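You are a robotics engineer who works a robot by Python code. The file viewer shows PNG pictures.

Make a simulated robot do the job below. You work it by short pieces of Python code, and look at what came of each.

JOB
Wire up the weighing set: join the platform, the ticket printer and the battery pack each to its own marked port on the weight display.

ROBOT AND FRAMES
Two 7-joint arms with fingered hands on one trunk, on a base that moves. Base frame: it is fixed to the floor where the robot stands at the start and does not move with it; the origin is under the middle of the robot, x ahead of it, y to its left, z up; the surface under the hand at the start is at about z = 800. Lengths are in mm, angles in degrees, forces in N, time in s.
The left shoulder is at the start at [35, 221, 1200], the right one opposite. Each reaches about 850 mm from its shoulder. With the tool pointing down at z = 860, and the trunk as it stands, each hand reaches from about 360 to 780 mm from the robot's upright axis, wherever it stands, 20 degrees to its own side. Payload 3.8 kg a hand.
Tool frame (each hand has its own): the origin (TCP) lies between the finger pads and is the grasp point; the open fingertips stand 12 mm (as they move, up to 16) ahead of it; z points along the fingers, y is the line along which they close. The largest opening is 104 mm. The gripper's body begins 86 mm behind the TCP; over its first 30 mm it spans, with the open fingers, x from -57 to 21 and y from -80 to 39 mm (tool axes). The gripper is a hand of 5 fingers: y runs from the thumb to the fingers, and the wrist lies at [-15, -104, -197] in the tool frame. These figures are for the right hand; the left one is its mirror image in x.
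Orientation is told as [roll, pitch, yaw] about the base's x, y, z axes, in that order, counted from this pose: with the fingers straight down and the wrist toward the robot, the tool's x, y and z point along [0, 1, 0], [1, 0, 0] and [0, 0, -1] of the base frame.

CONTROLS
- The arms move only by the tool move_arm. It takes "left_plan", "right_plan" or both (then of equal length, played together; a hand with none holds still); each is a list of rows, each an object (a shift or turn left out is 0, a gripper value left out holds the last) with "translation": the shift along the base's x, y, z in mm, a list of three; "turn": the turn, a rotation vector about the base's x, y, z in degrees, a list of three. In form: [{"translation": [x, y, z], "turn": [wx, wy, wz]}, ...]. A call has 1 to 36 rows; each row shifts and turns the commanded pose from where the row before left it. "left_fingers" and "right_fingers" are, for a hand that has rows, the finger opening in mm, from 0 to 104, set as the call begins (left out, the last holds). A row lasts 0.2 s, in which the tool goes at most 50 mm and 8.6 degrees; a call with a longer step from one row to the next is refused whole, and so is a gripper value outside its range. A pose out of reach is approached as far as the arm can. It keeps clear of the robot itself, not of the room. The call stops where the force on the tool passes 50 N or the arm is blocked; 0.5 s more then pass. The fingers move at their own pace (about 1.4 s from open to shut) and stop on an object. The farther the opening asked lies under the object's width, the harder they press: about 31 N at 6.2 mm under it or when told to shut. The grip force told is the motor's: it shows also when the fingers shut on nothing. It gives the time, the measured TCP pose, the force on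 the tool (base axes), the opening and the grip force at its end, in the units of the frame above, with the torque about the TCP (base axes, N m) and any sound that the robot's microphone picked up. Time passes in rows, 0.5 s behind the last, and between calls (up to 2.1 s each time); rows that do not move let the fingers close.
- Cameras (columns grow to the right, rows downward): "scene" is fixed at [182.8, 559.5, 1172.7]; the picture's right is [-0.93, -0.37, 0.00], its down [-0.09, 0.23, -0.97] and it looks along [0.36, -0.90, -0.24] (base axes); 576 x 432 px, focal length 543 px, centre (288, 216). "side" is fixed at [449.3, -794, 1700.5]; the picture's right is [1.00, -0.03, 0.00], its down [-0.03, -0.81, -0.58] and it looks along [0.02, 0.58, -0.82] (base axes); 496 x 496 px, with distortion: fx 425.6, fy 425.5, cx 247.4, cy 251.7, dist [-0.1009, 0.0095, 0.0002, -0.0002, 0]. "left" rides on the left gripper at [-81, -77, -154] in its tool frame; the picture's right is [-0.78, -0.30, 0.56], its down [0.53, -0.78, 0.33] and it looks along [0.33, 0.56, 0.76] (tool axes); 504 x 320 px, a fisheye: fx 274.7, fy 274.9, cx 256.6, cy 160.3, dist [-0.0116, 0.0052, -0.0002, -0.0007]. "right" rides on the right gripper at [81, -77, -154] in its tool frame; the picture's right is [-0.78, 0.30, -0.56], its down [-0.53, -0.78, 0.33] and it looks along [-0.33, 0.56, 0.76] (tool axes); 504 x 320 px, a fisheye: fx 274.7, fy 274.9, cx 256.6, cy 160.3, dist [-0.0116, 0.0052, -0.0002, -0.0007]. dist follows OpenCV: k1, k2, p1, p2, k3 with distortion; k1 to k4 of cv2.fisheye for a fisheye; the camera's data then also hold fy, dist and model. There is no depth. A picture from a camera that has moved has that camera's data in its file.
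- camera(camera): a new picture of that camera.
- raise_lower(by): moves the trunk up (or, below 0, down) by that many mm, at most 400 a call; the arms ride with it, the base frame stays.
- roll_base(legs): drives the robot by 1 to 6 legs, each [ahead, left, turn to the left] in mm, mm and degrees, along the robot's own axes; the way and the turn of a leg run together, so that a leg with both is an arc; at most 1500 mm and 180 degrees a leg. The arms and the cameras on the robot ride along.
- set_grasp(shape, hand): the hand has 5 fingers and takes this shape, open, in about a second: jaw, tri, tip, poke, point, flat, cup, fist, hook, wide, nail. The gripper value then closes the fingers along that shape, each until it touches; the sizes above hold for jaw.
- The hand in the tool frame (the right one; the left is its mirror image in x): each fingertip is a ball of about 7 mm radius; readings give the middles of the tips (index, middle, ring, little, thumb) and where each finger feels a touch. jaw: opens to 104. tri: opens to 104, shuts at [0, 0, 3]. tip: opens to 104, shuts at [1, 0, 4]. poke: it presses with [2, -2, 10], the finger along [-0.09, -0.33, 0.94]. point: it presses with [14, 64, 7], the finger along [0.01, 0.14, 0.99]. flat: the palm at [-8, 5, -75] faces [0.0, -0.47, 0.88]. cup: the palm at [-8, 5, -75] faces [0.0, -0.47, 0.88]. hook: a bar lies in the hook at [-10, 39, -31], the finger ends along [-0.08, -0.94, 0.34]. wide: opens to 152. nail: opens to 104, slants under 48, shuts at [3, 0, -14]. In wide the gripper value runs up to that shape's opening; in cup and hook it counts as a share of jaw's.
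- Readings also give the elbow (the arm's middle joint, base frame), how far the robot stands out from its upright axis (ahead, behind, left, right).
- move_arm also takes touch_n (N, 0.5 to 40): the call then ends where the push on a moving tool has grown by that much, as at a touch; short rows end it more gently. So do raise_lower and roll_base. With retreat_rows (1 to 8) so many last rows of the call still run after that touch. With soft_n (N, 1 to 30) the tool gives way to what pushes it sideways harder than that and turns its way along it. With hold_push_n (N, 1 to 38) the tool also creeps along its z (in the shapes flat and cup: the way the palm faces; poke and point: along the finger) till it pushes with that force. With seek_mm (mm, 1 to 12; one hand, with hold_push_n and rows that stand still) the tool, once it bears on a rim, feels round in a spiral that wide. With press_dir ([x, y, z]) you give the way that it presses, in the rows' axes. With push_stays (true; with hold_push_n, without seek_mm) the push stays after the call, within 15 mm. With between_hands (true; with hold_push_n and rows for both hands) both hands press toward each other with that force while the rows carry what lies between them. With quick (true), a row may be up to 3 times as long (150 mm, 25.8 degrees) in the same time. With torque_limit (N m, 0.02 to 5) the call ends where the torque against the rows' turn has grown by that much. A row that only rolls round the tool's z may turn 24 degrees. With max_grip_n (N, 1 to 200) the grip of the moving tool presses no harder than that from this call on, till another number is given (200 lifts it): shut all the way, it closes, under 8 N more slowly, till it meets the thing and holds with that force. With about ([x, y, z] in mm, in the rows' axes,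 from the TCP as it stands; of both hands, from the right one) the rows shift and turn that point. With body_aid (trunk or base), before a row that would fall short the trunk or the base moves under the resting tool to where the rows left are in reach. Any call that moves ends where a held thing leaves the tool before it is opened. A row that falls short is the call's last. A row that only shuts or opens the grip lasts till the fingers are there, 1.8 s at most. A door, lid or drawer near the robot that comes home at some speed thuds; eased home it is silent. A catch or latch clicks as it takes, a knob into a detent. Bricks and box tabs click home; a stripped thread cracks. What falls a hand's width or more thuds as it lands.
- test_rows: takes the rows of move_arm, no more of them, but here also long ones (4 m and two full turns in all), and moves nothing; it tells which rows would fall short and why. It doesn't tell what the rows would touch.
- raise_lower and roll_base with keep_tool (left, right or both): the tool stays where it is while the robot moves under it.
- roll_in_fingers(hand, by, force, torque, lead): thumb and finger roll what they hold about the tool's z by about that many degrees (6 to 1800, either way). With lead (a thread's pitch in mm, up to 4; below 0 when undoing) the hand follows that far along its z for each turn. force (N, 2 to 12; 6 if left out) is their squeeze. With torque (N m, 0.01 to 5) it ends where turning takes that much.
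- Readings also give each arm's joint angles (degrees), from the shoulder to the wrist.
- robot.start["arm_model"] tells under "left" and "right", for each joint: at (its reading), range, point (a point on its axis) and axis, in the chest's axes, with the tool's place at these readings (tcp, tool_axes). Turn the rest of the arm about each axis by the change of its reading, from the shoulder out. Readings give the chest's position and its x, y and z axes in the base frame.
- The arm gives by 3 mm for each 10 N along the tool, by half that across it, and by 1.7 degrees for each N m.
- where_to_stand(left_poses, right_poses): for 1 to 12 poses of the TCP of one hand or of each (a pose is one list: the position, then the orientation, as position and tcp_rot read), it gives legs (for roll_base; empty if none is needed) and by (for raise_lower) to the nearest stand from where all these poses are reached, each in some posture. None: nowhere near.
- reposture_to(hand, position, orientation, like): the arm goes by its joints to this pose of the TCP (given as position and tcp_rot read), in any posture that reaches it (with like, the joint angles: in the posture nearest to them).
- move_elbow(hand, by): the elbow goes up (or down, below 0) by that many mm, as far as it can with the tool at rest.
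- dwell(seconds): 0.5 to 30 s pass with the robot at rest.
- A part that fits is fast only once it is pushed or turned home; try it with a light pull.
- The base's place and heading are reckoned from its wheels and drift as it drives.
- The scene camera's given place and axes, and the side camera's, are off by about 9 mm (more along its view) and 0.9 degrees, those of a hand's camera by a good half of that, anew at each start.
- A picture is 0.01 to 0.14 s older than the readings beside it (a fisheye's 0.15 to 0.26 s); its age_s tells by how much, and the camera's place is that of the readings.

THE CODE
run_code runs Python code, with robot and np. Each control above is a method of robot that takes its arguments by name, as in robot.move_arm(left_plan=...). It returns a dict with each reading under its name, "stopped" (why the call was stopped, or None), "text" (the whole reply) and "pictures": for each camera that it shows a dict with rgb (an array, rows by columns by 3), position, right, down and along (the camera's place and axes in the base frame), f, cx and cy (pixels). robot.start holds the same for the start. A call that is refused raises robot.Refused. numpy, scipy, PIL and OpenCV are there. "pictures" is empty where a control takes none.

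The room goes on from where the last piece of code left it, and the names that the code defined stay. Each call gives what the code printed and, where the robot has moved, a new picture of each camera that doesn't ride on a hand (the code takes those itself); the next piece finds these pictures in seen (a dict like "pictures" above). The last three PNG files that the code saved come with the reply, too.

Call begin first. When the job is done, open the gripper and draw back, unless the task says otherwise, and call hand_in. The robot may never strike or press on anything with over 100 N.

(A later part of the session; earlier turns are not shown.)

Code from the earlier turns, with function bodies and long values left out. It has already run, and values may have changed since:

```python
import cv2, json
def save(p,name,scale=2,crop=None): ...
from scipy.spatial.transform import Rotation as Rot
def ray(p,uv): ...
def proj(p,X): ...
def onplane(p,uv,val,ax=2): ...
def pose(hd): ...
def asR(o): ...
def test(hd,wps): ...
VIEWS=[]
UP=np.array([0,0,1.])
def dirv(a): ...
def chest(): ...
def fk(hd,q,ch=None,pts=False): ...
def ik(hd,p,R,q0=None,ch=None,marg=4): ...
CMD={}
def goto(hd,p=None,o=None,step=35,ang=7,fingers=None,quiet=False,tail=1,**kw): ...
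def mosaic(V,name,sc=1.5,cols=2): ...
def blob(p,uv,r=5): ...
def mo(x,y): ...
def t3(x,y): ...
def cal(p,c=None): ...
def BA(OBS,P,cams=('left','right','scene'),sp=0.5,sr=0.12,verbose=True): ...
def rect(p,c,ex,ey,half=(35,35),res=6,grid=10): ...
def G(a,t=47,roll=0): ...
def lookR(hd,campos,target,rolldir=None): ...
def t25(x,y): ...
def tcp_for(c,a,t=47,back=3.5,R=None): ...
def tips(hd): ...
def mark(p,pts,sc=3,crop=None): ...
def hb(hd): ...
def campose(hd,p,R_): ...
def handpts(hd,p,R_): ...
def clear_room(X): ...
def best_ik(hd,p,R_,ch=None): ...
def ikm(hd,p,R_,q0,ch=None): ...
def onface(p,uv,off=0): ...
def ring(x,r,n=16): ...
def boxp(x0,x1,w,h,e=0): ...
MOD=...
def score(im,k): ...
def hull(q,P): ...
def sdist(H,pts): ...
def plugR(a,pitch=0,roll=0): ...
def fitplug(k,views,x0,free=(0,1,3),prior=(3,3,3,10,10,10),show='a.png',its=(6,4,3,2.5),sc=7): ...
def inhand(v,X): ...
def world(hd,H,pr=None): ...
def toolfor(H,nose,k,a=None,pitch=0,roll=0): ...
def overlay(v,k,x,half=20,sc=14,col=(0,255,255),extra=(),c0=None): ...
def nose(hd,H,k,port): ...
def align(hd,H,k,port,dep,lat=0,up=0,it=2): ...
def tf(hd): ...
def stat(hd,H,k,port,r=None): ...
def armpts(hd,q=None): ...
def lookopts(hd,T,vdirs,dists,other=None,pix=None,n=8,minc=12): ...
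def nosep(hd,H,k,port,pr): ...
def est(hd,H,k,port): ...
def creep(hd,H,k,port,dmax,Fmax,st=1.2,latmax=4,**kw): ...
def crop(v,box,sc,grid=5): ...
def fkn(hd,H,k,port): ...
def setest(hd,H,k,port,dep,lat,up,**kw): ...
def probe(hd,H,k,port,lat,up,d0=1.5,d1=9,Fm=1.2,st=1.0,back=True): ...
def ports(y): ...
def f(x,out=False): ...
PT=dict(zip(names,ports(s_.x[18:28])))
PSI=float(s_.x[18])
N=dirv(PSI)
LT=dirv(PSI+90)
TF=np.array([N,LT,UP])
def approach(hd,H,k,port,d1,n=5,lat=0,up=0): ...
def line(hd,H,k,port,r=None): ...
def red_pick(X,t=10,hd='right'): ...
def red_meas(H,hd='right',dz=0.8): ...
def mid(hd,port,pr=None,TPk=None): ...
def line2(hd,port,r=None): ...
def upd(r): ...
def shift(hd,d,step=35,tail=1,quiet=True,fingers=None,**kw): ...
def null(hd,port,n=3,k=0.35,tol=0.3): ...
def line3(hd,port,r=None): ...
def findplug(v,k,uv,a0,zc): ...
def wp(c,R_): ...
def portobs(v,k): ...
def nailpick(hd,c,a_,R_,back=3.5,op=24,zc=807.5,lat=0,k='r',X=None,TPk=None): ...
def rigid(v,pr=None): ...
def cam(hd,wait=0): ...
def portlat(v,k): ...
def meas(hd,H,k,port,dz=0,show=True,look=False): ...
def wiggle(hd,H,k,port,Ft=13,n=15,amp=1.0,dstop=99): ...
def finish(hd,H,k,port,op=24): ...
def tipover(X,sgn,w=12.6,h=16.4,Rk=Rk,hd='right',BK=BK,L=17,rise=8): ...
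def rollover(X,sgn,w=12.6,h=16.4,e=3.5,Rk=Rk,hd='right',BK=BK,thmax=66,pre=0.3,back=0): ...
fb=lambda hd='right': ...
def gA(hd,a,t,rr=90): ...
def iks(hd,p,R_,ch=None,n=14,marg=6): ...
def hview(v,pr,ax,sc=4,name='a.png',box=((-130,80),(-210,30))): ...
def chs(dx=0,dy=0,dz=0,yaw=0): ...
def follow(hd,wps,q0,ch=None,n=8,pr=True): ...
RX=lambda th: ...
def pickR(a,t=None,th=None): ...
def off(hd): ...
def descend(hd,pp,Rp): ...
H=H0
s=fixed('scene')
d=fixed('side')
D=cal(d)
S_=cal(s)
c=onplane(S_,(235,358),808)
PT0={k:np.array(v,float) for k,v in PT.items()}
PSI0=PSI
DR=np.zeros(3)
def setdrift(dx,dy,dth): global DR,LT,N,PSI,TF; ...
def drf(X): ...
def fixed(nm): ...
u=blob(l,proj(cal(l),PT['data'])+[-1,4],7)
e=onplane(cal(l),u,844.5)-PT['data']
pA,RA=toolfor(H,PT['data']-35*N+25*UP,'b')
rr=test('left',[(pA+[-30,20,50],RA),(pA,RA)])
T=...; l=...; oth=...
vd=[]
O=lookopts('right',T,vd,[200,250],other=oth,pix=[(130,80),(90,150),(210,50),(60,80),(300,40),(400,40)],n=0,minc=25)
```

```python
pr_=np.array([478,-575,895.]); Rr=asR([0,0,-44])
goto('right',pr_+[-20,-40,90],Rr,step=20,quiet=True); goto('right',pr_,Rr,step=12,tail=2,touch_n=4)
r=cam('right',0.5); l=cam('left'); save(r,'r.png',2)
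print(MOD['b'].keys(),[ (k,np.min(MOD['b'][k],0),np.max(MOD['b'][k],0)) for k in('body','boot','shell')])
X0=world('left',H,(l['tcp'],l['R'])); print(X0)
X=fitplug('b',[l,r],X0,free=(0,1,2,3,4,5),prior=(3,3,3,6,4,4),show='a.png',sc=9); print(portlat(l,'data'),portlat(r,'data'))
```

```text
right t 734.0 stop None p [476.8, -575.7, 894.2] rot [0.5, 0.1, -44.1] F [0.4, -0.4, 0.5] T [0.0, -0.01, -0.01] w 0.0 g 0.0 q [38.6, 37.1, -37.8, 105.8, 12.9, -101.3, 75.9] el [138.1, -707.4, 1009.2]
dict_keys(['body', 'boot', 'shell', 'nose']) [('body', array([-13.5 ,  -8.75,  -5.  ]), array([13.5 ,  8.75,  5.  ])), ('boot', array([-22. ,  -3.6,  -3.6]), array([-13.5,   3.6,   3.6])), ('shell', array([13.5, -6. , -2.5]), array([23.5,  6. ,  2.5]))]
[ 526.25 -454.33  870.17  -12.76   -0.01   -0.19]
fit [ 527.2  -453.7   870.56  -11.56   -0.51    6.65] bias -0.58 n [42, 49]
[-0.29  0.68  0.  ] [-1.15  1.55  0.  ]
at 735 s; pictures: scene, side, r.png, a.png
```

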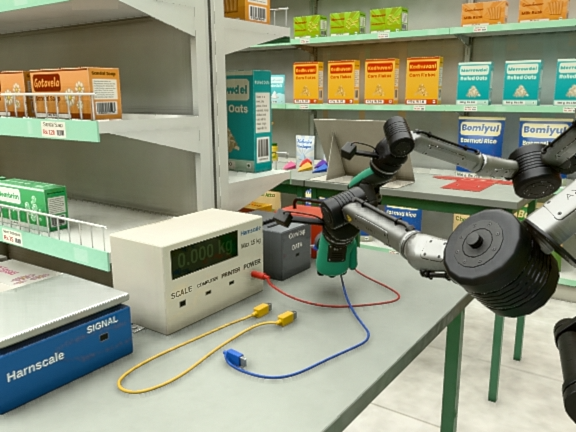

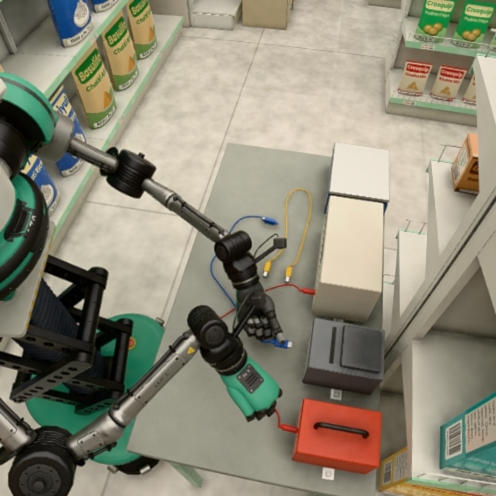

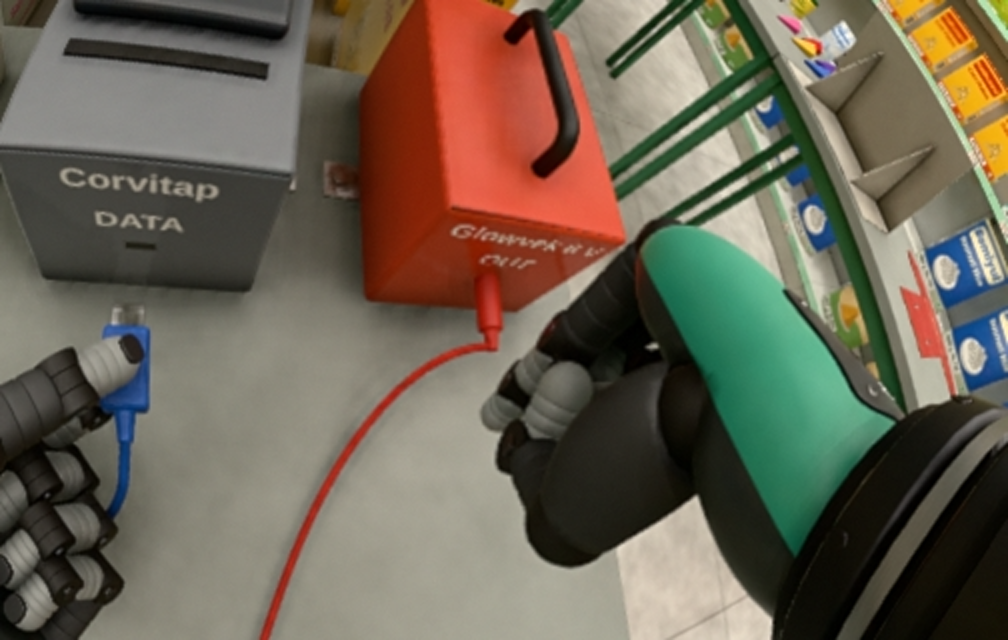

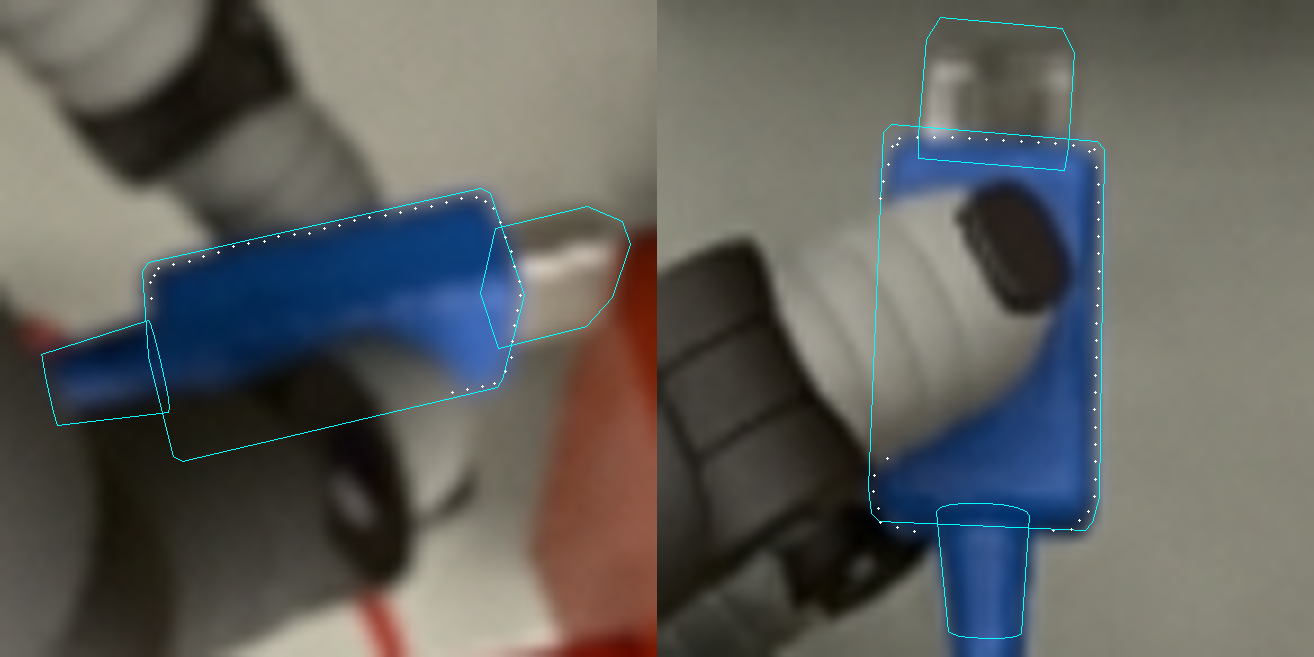

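```python
print(MOD['b']['body'].shape)
MOD0={k:{kk:np.array(vv) for kk,vv in MOD[k].items()} for k in MOD}
def setdims(k,L,W,T):
    b=MOD0[k]['body']; h=np.abs(b).max(0); MOD[k]['body']=np.sign(b)*(np.abs(b)-h+np.array([L,W,T])/2)
for dims in[(27,17.5,10),(26,16.5,9),(26,16,8.5),(26,16,8),(26,16.5,8)]:
    setdims('b',*dims); print(dims); X=fitplug('b',[l,r],X0,free=(0,1,2,3,4,5),prior=(3,3,3,6,6,6),show=None)
setdims('b',26,16.3,8.6); X=fitplug('b',[l,r],X0,free=(0,1,2,3),prior=(3,3,3,6,6,6),show='a.png',sc=10)
mosaic([overlay(v,None,PT['data'],16,18,extra=[PT['data']+a*LT+b*UP for a in(-6.75,6.75) for b in(-3.1,3.1)]) for v in(l,r)],'b.png',1)
```

```text
(24, 3)
(27, 17.5, 10)
fit [ 527.22 -453.69  870.57  -11.48   -0.55    6.73] bias -0.57 n [42, 49]
(26, 16.5, 9)
fit [ 527.28 -453.7   870.51  -11.73   -0.61    6.42] bias 0.19 n [41, 48]
(26, 16, 8.5)
fit [ 527.97 -453.52  867.85  -11.21    0.02   25.64] bias 0.06 n [56, 47]
(26, 16, 8)
fit [ 528.02 -453.58  867.83  -11.2     0.06   23.65] bias 0.11 n [58, 46]
(26, 16.5, 8)
fit [ 527.36 -453.8   870.43  -12.07   -0.64    2.23] bias 0.28 n [42, 48]
fit [ 527.29 -453.88  870.58  -11.96   -0.01   -0.19] bias 0.09 n [42, 47]
at 735 s; pictures: a.png, b.png
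```

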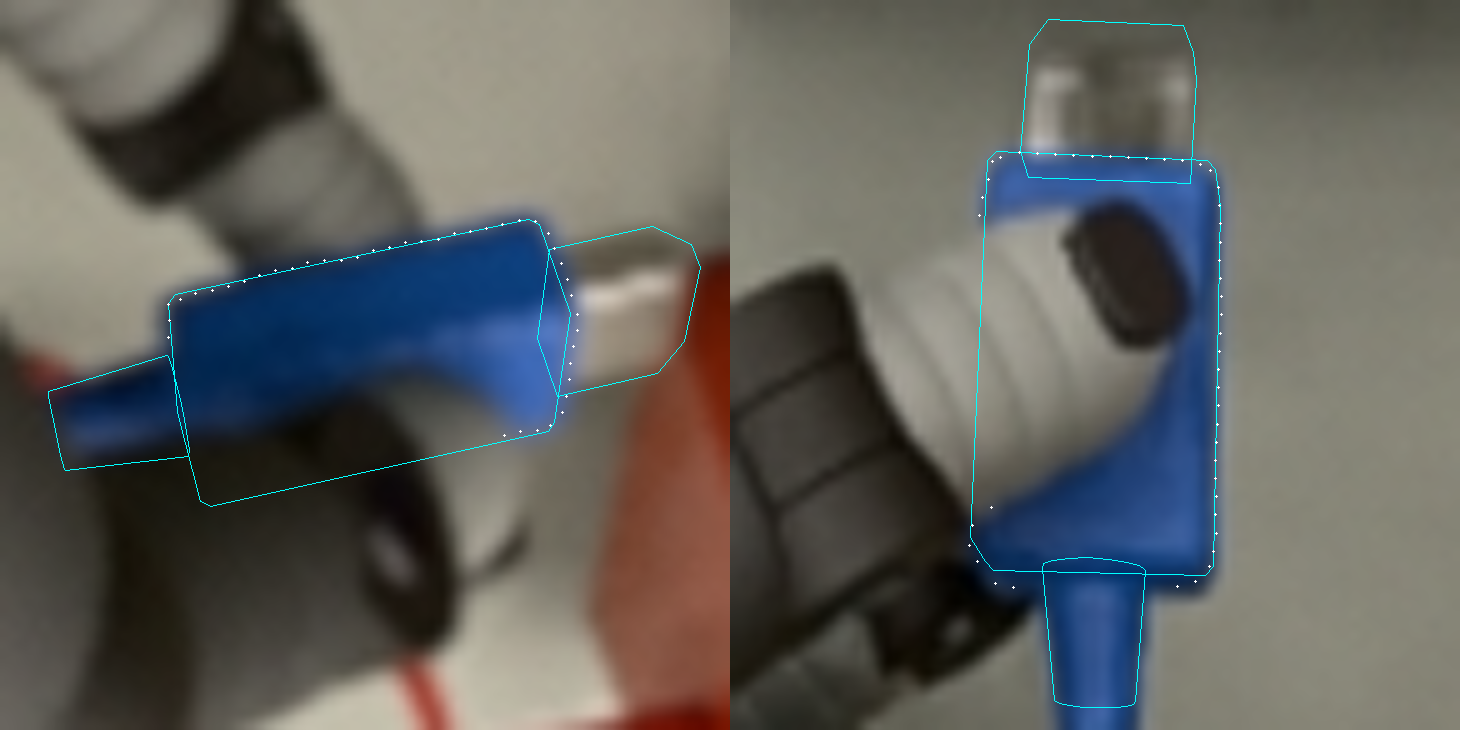

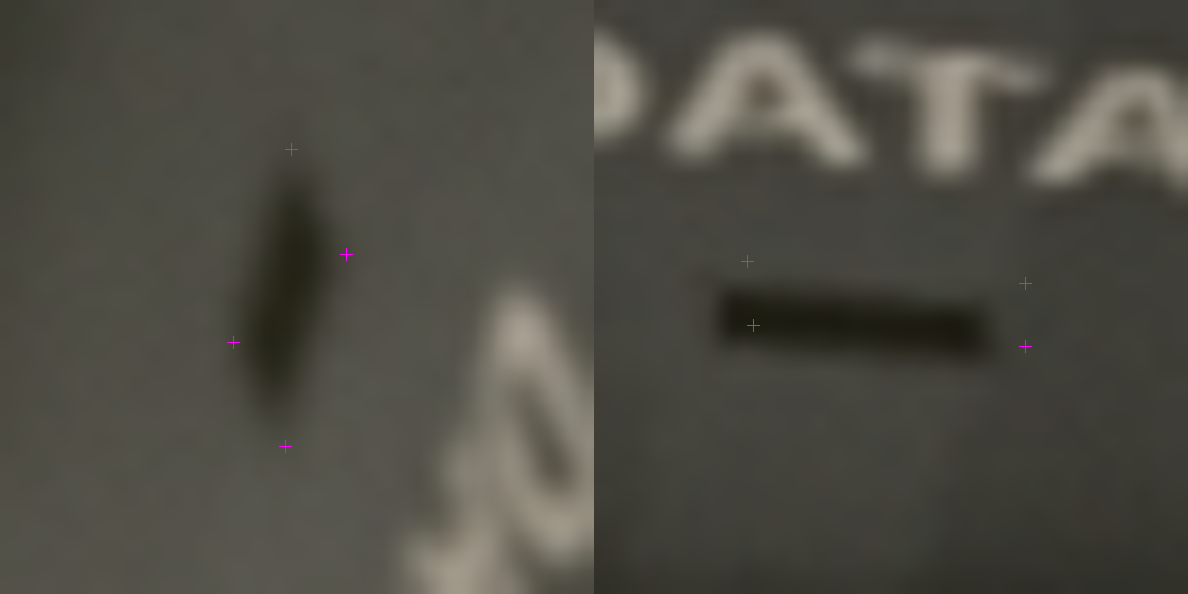

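```python
setdims('b',26.8,16.4,8.2)
def rel(hd,H,k,port,oth='right',show=True,free=(0,1,2,3,4),upP=True,useport=True):
    l=cam(hd,0.5); r=cam(oth) if oth in('left','right') else fixed(oth); pr=(l['tcp'],l['R'])
    X=fitplug(k,[l,r],world(hd,H,pr),free=free,prior=(2,2,2,5,2,2),show=None)
    A=np.zeros((3,3)); b=np.zeros(3); U=[]
    for v in(l,r):
        q=cal(v); u=blob(v,proj(q,PT[port]),7); o,dd=ray(q,u); M=np.eye(3)-np.outer(dd,dd); A+=M; b+=M@o; U.append(u)
    Pp=np.linalg.solve(A,b); n=X[:3]+plugR(*X[3:])[:,0]*MOD[k]['nose']; e=TF@(n-Pp)
    print('port-PT',TF@(Pp-PT[port]),'REL nose',e,'ang',X[3]-PSI,X[4],X[5])
    if show: mosaic([overlay(v,k,X,40,9,extra=[Pp],c0=(X[:3]+Pp)/2) for v in(l,r)],'a.png',1)
    return e,inhand(l,X),Pp,(l,r,X)
X=fitplug('b',[l,r],X0,free=(0,1,2,3,4),prior=(3,3,3,6,2,2),show=None); H=inhand(l,X); print(H[0])
pA,RA=toolfor(H,PT['data']-9*N+1*LT,'b')
goto('left',pA+8*UP-5*N,RA,step=6,touch_n=3,tail=2); r_=goto('left',pA,RA,step=2,touch_n=2,tail=3); print(tf('left')); hb('left')
e,H2,Pp,V=rel('left',H,'b','data'); print(H2[0])
```

```text
fit [ 527.12 -453.83  870.48  -12.     -0.89   -0.19] bias 0.04 n [41, 48]
[-0.35 -2.68  6.38]
left t 736.7 stop None p [543.4, -451.4, 850.9] rot [-10.9, 84.3, 104.2] F [-0.2, 0.4, 0.4] T [0.01, -0.02, 0.0] w 5.9 g 6.4 q [47.0, 8.8, -52.9, 67.5, 58.8, -47.3, 148.3] el [195.3, -86.0, 996.2]
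left t 738.7 stop None p [548.7, -452.2, 842.8] rot [-10.9, 84.3, 104.2] F [0.3, 0.4, -0.3] T [0.0, 0.01, 0.0] w 6.1 g 6.3 q [47.3, 7.5, -52.7, 64.4, 59.7, -46.3, 146.1] el [195.4, -90.2, 998.2]
[-0.32  0.09 -0.16]
   tips [-1.6, 8.3, 4.3] [-0.1, -11.8, 3.0] touch [[-1.7, 2.6, 4.5], None, None, None, [-0.8, -7.3, 3.6]]
fit [ 550.82 -459.38  844.85  -13.75    2.26    0.27] bias 0.05 n [42, 48]
port-PT [-1.    1.42  0.7 ] REL nose [-9.72 -1.44  0.54] ang -1.1665560815861635 2.256348967443553 0.26704673483174723
[ 0.8  -2.3   6.68]
at 739 s; pictures: scene, side, a.png
```

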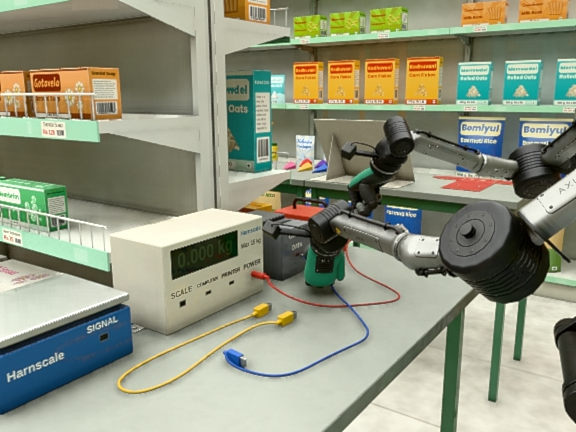

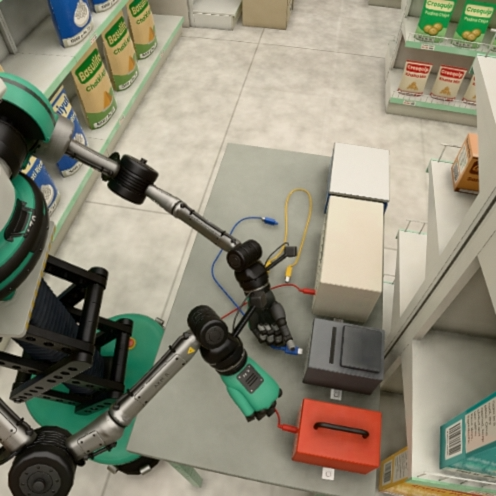

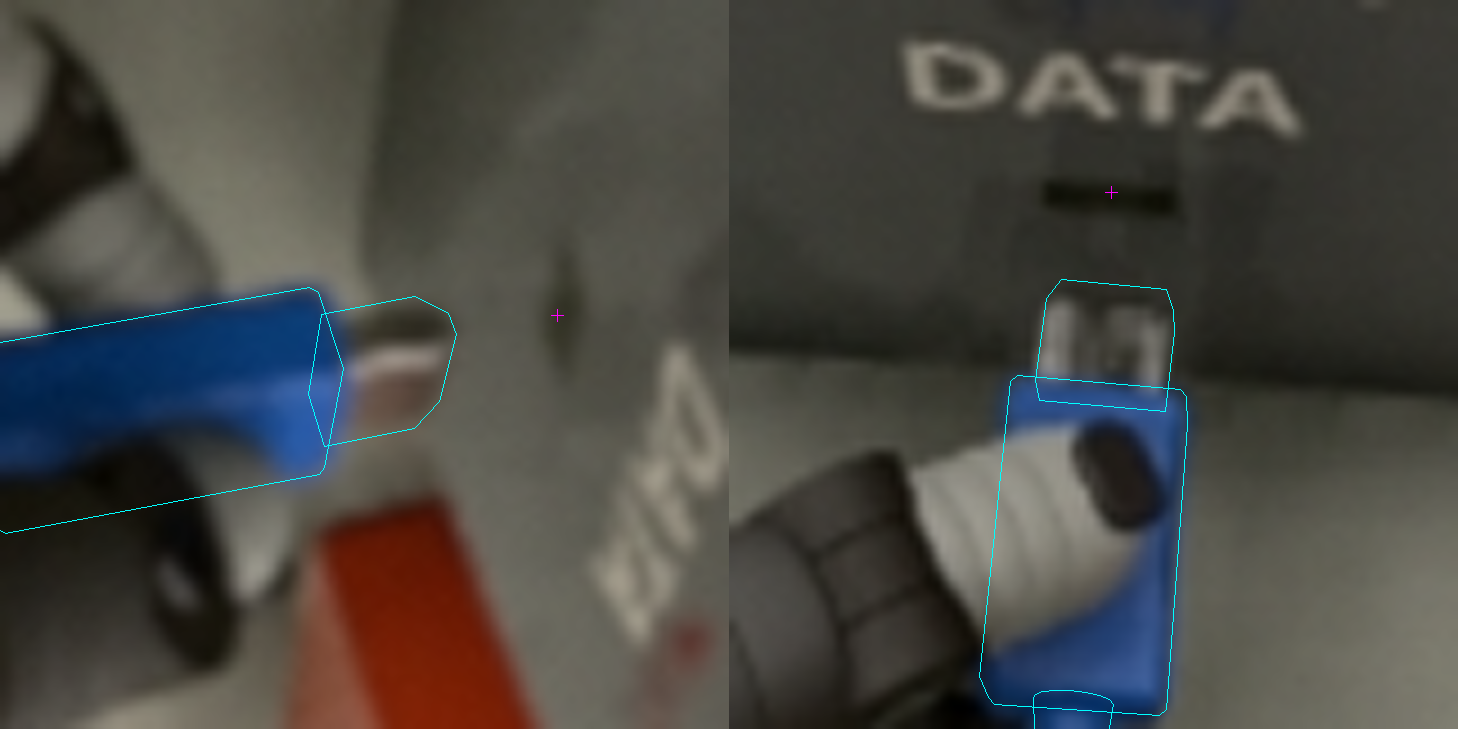

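```python
def anchor(v,port,uv=None):
    q=cal(v); u=blob(v,proj(q,PT[port]) if uv is None else uv,7); o,dd=ray(q,u); w=PT[port]-o; sft=w-(w@dd)*dd
    v=dict(v); v['position']=v['position']+sft; return v,sft
def rel(hd,H,k,port,oth='right',show=True,free=(0,1,2,3,4),V=None):
    if V is None: l=cam(hd,0.5); r=cam(oth) if oth in('left','right') else fixed(oth)
    else: l,r=V[:2]
    pr=(l['tcp'],l['R']); (la,s1),(ra,s2)=anchor(l,port),anchor(r,port); X0=world(hd,H,pr); X0[:3]+=s1
    X=fitplug(k,[la,ra],X0,free=free,prior=(3,3,3,5,2,2),show=None)
    n=X[:3]+plugR(*X[3:])[:,0]*MOD[k]['nose']; e=TF@(n-PT[port])
    print('shifts',TF@s1,TF@s2,'REL nose',e,'ang',np.round([X[3]-PSI,X[4],X[5]],1))
    if show: mosaic([overlay(v,k,X,40,9,extra=[PT[port]],c0=(X[:3]+PT[port])/2) for v in(la,ra)],'a.png',1)
    return e,X,(l,r)
e,X,V=rel('left',H,'b','data',V=V)
e2,X2,V=rel('left',H,'b','data',show=False)
```

```text
fit [ 551.51 -460.92  844.06  -13.33    2.74    0.27] bias 0.15 n [42, 49]
shifts [-0.07  0.04 -0.12] [ 1.08 -1.46  0.41] REL nose [-9.71 -1.2   0.64] ang [-0.7  2.7  0.3]
fit [ 551.55 -460.93  843.83  -13.17    2.9     0.27] bias 0.16 n [42, 49]
shifts [-0.05  0.14 -0.28] [ 1.08 -1.51  0.4 ] REL nose [-9.68 -1.14  0.48] ang [-0.6  2.9  0.3]
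at 740 s; pictures: scene, side, a.png
```

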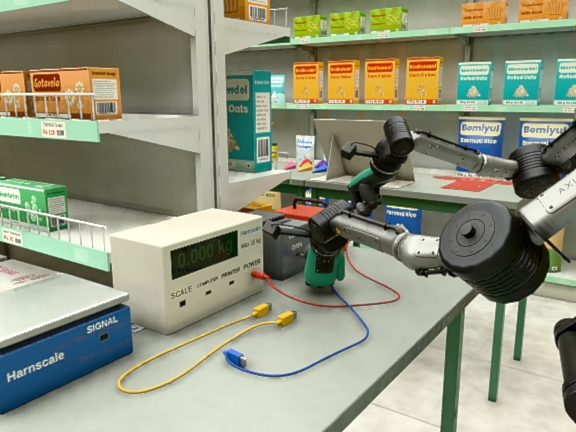

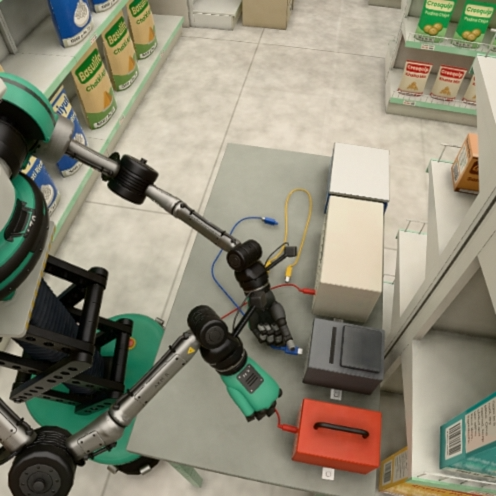

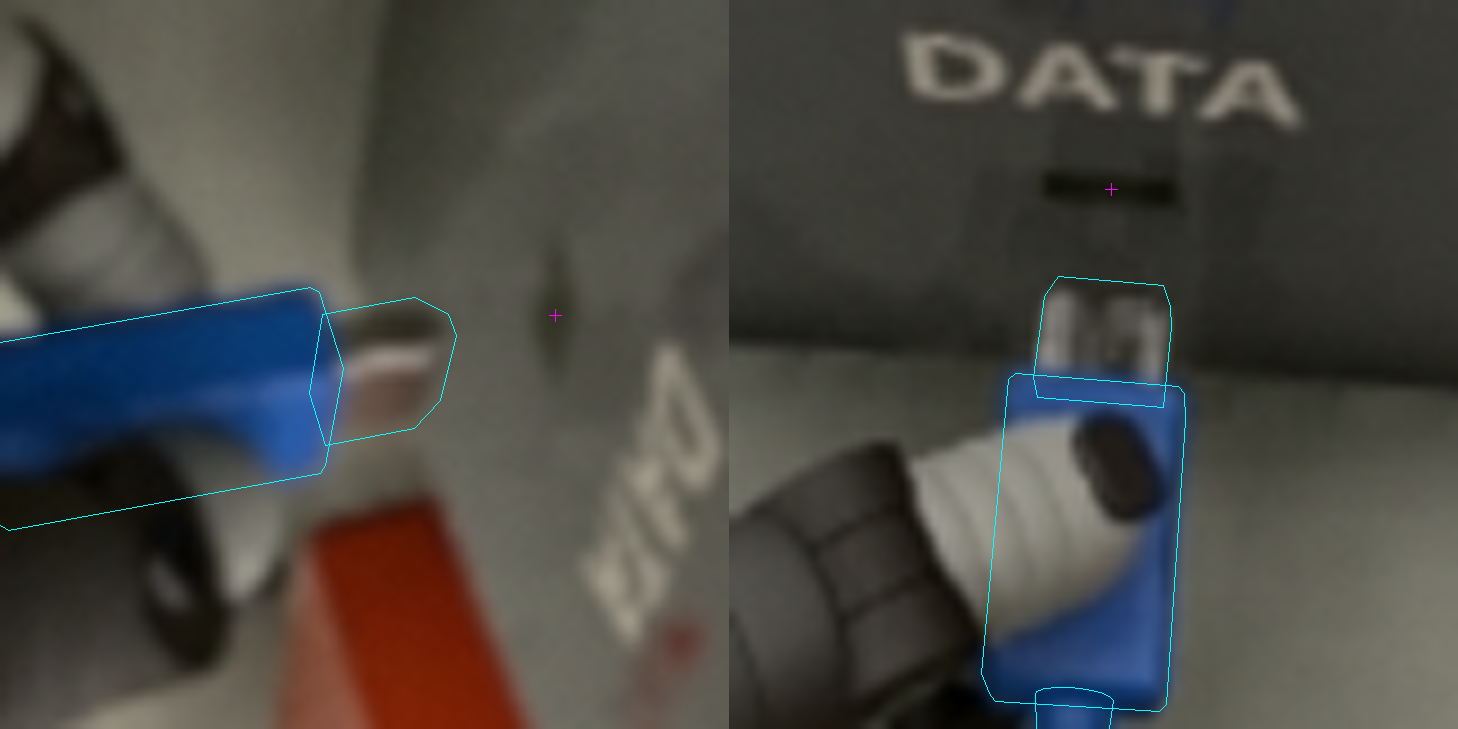

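```python
def correct(hd,k,port,e,X,dep,gain=1.0,gp=0.6,gy=1.0,lat=0,up=0,dyaw=0):
    p,R_=CMD[hd]; Rd=Rot.from_rotvec(UP*(gy*(PSI+dyaw-X[3]))+LT*(gp*X[4]),degrees=True).as_matrix()
    n=world(hd,H,(p,R_)); n=n[:3]+plugR(*n[3:])[:,0]*MOD[k]['nose']
    p2=n+Rd@(p-n)+TF.T@np.array([dep-e[0],gain*(lat-e[1]),gain*(up-e[2])])
    return goto(hd,p2,Rd@R_,step=2,ang=1,tail=2,quiet=True)
correct('left','b','data',(e+e2)/2,X2,-4); print(tf('left'))
e,X,V=rel('left',H,'b','data')
```

```text
[-0.05 -0.08 -0.43]
fit [ 560.03 -463.02  845.77  -13.59    0.97   -0.07] bias 0.14 n [42, 48]
shifts [2.47 0.12 1.15] [ 2.62 -2.14  1.1 ] REL nose [-0.92 -1.51  1.63] ang [-1.   1.  -0.1]
at 741 s; pictures: scene, side, a.png
```

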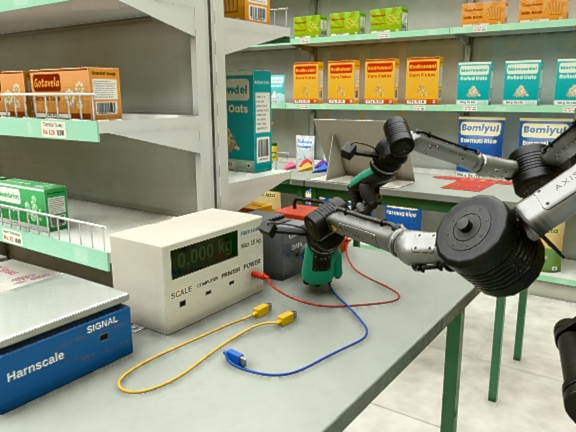

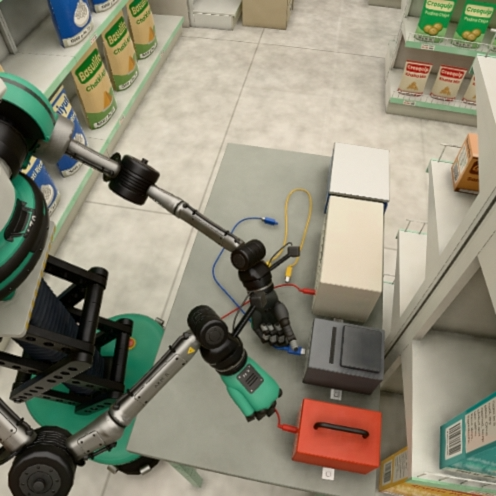

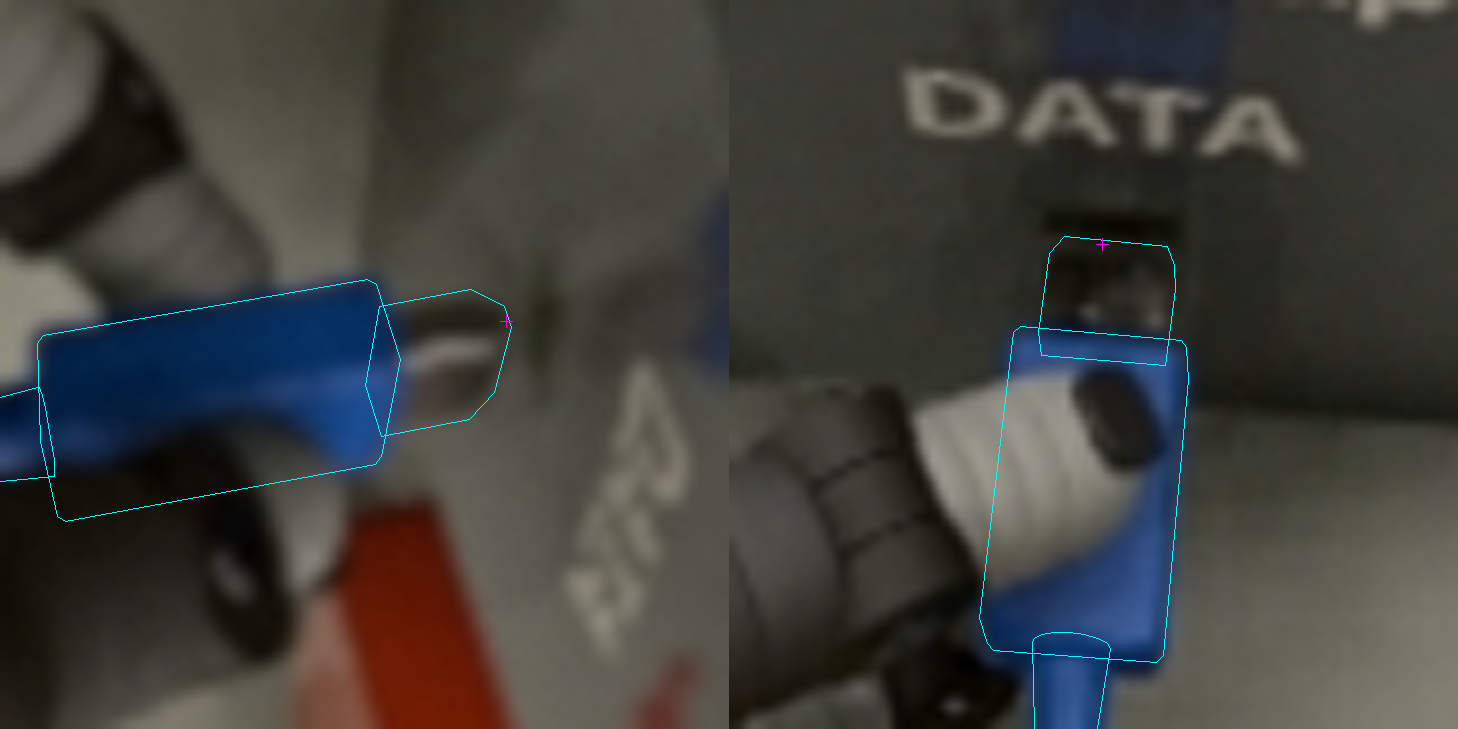

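```python
SH={'right':TF.T@np.array([1.08,-1.48,0.4]),'left':np.zeros(3)}
RV=VIEWS[V[1]['id']-2]; print(RV['hand'],RV['position']-V[1]['position'])
def darkspot(v,u0,rad=2.5):
    g=cv2.GaussianBlur(v['rgb'].astype(np.float32).mean(2),(0,0),0.8); a=np.arange(-rad,rad+.01,.1)
    return u0
def rel2(hd,H,k,port,RA_,show=True,free=(0,1,2,3,4),V=None,s1=None,oth='right'):
    if V is None: l=cam(hd,0.5); r=cam(oth) if oth in('left','right') else fixed(oth)
    else: l,r=V[:2]
    ra=dict(RA_); ra['rgb']=r['rgb']; la=dict(l)
    if s1 is None:
        q=cal(l); u=blob(l,proj(q,PT[port]-SH[hd]),3); o,dd=ray(q,u); w=PT[port]-o; s1=w-(w@dd)*dd
    la['position']=l['position']+s1; X0=world(hd,H,(l['tcp'],l['R'])); X0[:3]+=s1
    X=fitplug(k,[la,ra],X0,free=free,prior=(3,3,3,5,2,2),show=None)
    n=X[:3]+plugR(*X[3:])[:,0]*MOD[k]['nose']; e=TF@(n-PT[port])
    print('shift',TF@s1,'REL nose',e,'ang',np.round([X[3]-PSI,X[4],X[5]],1))
    if show: mosaic([overlay(v,k,X,40,9,extra=[PT[port]],c0=(X[:3]+PT[port])/2) for v in(la,ra)],'a.png',1)
    return e,X,(l,r)
RA_=anchor(RV,'data')[0]
e,X,V=rel2('left',H,'b','data',RA_,V=V)
```

```text
right [0. 0. 0.]
fit [ 557.75 -461.9   845.13  -13.1     1.31   -0.07] bias 0.14 n [42, 47]
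shift [-0.28 -0.09 -0.01] REL nose [-3.39 -0.7   1.13] ang [-0.5  1.3 -0.1]
at 741 s; pictures: a.png
```

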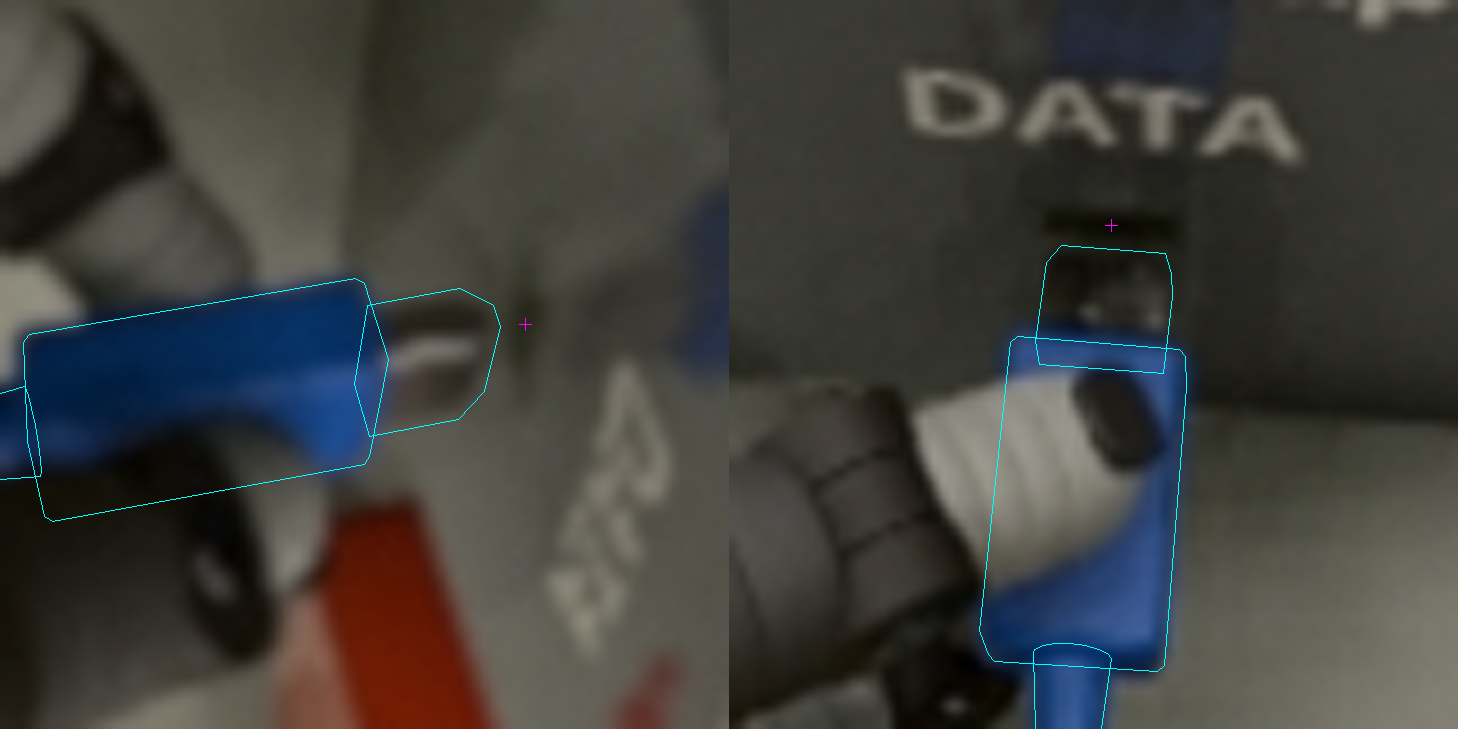

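```python
correct('left','b','data',e,X,-3.5,gain=0.9); print(tf('left'))
e,X,V=rel2('left',H,'b','data',RA_); e2,X2,V=rel2('left',H,'b','data',RA_,show=False)
```

```text
[-0.36  0.54 -0.78]
fit [ 557.55 -460.91  845.36  -12.88    0.19   -0.16] bias 0.09 n [42, 47]
shift [-0.54 -0.5   0.58] REL nose [-3.79  0.3   0.9 ] ang [-0.3  0.2 -0.2]
fit [ 557.55 -460.97  845.39  -12.91    0.31   -0.16] bias 0.1 n [42, 47]
shift [-0.56 -0.53  0.61] REL nose [-3.77  0.23  0.98] ang [-0.3  0.3 -0.2]
at 743 s; pictures: scene, side, a.png
```

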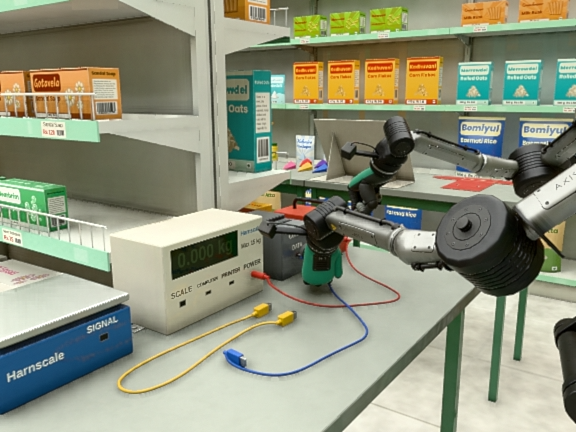

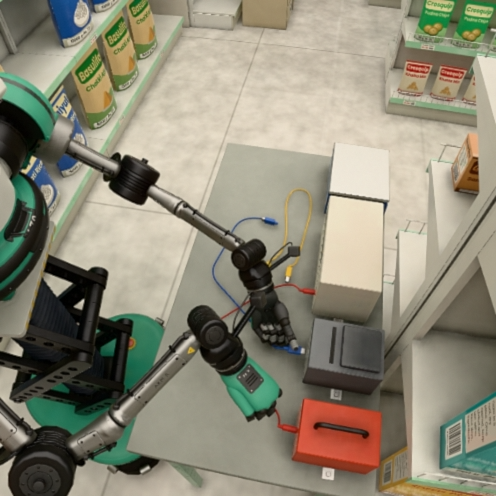

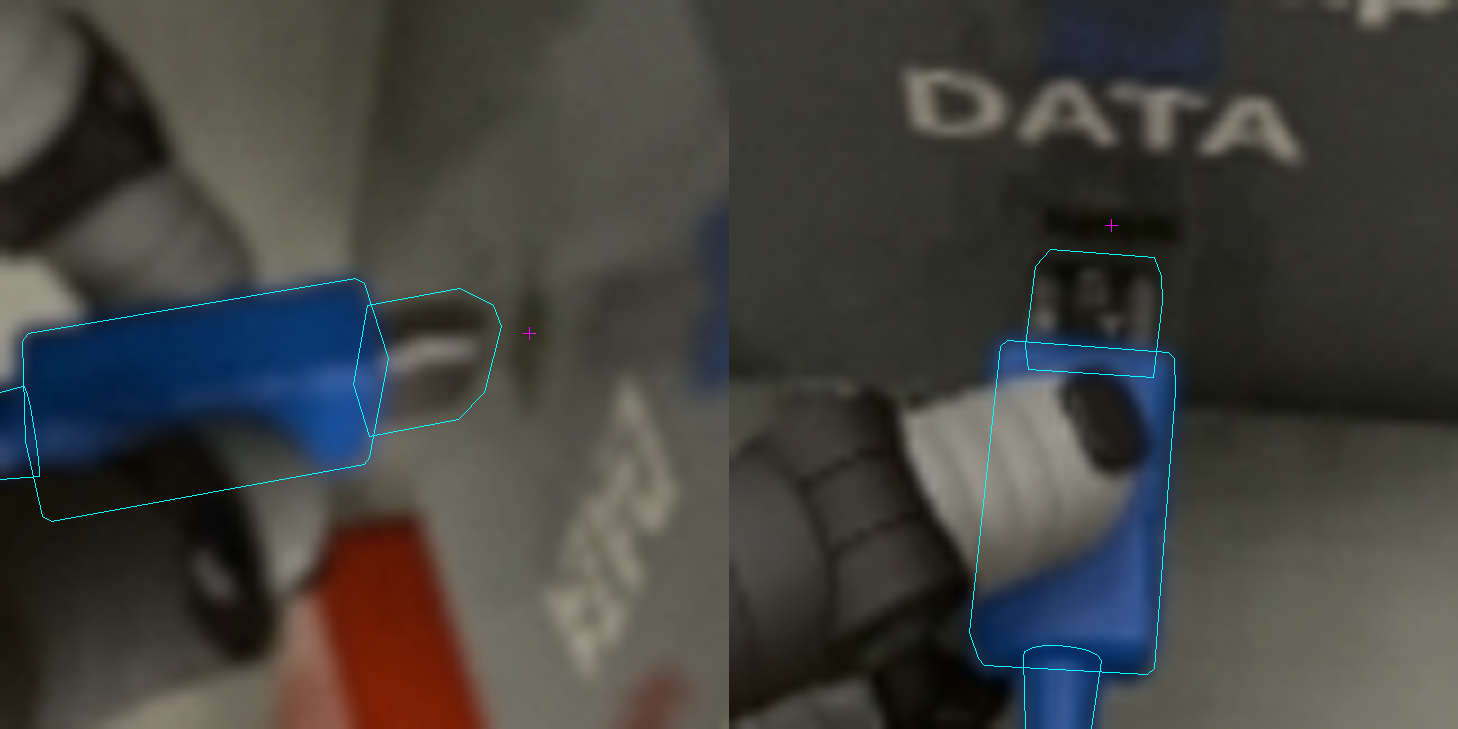

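```python
SL={'data':(13.2,5.8),'printer':(13.2,5.8),'scale':(13.3,9.5),'signal':(13.3,9.5)}
def slotfit(v,port,k=None,X=None,rng_=4,verbose=False):
    q=cal(v); w,h=SL[port]; C=np.array([PT[port]+a*w/2*LT+b*h/2*UP for a,b in((-1,-1),(1,-1),(1,1),(-1,1))]); U=np.array(proj(q,C)); c=np.array(proj(q,PT[port]))
    R_=int(np.abs(U-c).max()+7); o=np.round(c).astype(int)-R_; n=2*R_+1; ss=5
    g=cv2.getRectSubPix(v['rgb'],(n,n),(float(o[0]+R_),float(o[1]+R_))).astype(np.float32).max(2)
    def rend(U_,sig=0.8):
        m=np.zeros((n*ss,n*ss),np.uint8); cv2.fillPoly(m,[np.round(((U_-o+.5)*ss-.5)*16).astype(np.int32)],255,cv2.LINE_8,4)
        m=cv2.resize(m.astype(np.float32)/255,(n,n),interpolation=cv2.INTER_AREA); return cv2.GaussianBlur(m,(0,0),sig)
    ok=np.ones((n,n),bool)
    if X is not None:
        for part in('shell','body'): ok&=cv2.dilate((rend(hull(q,X[:3]+MOD[k][part]@plugR(*X[3:]).T),0.3)>0.05).astype(np.uint8),np.ones((2,2)))==0
    yy,xx=np.mgrid[:n,:n]; d0=np.zeros(2)
    for st,rg in((1,rng_),(0.25,1)):
        best=[]; W_=cv2.dilate((rend(U+d0)>0.3).astype(np.uint8),np.ones((7,7) if st<1 else (9,9)))>0; m=ok&W_
        for dx in np.arange(-rg,rg+.01,st):
            for dy in np.arange(-rg,rg+.01,st):
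                t=rend(U+d0+[dx,dy]); A=np.c_[np.ones(m.sum()),xx[m],yy[m],-t[m]]; s_,res,_,_=np.linalg.lstsq(A,g[m],rcond=None)
                best.append((res[0] if (len(res) and s_[3]>0) else 1e12,dx,dy,s_[3]))
        b=min(best); d0=d0+[b[1],b[2]]
    if verbose: print('slot',d0,b[3],np.sqrt(b[0]/m.sum()))
    return c+d0
def anchor(v,port,k=None,X=None):
    q=cal(v); u=slotfit(v,port,k,X,verbose=True); o,dd=ray(q,u); w=PT[port]-o; sft=w-(w@dd)*dd
    v=dict(v); v['position']=v['position']+sft; return v,sft
def rel2(hd,H,k,port,RA_=None,show=True,free=(0,1,2,3,4),V=None,oth='right'):
    if V is None: l=cam(hd,0.5); r=cam(oth) if oth in('left','right') else fixed(oth)
    else: l,r=V[:2]
    X0=world(hd,H,(l['tcp'],l['R'])); la,s1=anchor(l,port,k,X0)
    if RA_ is None: ra,_=anchor(r,port)
    else: ra=dict(RA_); ra['rgb']=r['rgb']
    X0[:3]+=s1; X=fitplug(k,[la,ra],X0,free=free,prior=(3,3,3,5,2,2),show=None)
    n=X[:3]+plugR(*X[3:])[:,0]*MOD[k]['nose']; e=TF@(n-PT[port])
    print('shift',TF@s1,'REL nose',e,'ang',np.round([X[3]-PSI,X[4],X[5]],1))
    w,h=SL[port]; ex=[PT[port]+a*w/2*LT+b*h/2*UP for a,b in((-1,-1),(1,-1),(1,1),(-1,1))]
    if show: mosaic([overlay(v,k,X,40,9,extra=ex,c0=(X[:3]+PT[port])/2) for v in(la,ra)],'a.png',1)
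    return e,X,(l,r)
RA_,s2=anchor(RV,'data'); print(TF@s2)
e,X,V=rel2('left',H,'b','data',RA_,V=V)
```

```text
slot [-2.    1.25] 31.134531245626544 3.8256771666536578
[ 1.07 -1.63  0.38]
slot [ 0.5  -0.25] 31.282250935694027 3.4616252271245354
fit [ 557.81 -461.08  844.59  -12.9     0.33   -0.16] bias 0.13 n [42, 47]
shift [-0.37 -0.15  0.04] REL nose [-3.5   0.19  0.19] ang [-0.3  0.3 -0.2]
at 743 s; pictures: a.png
```

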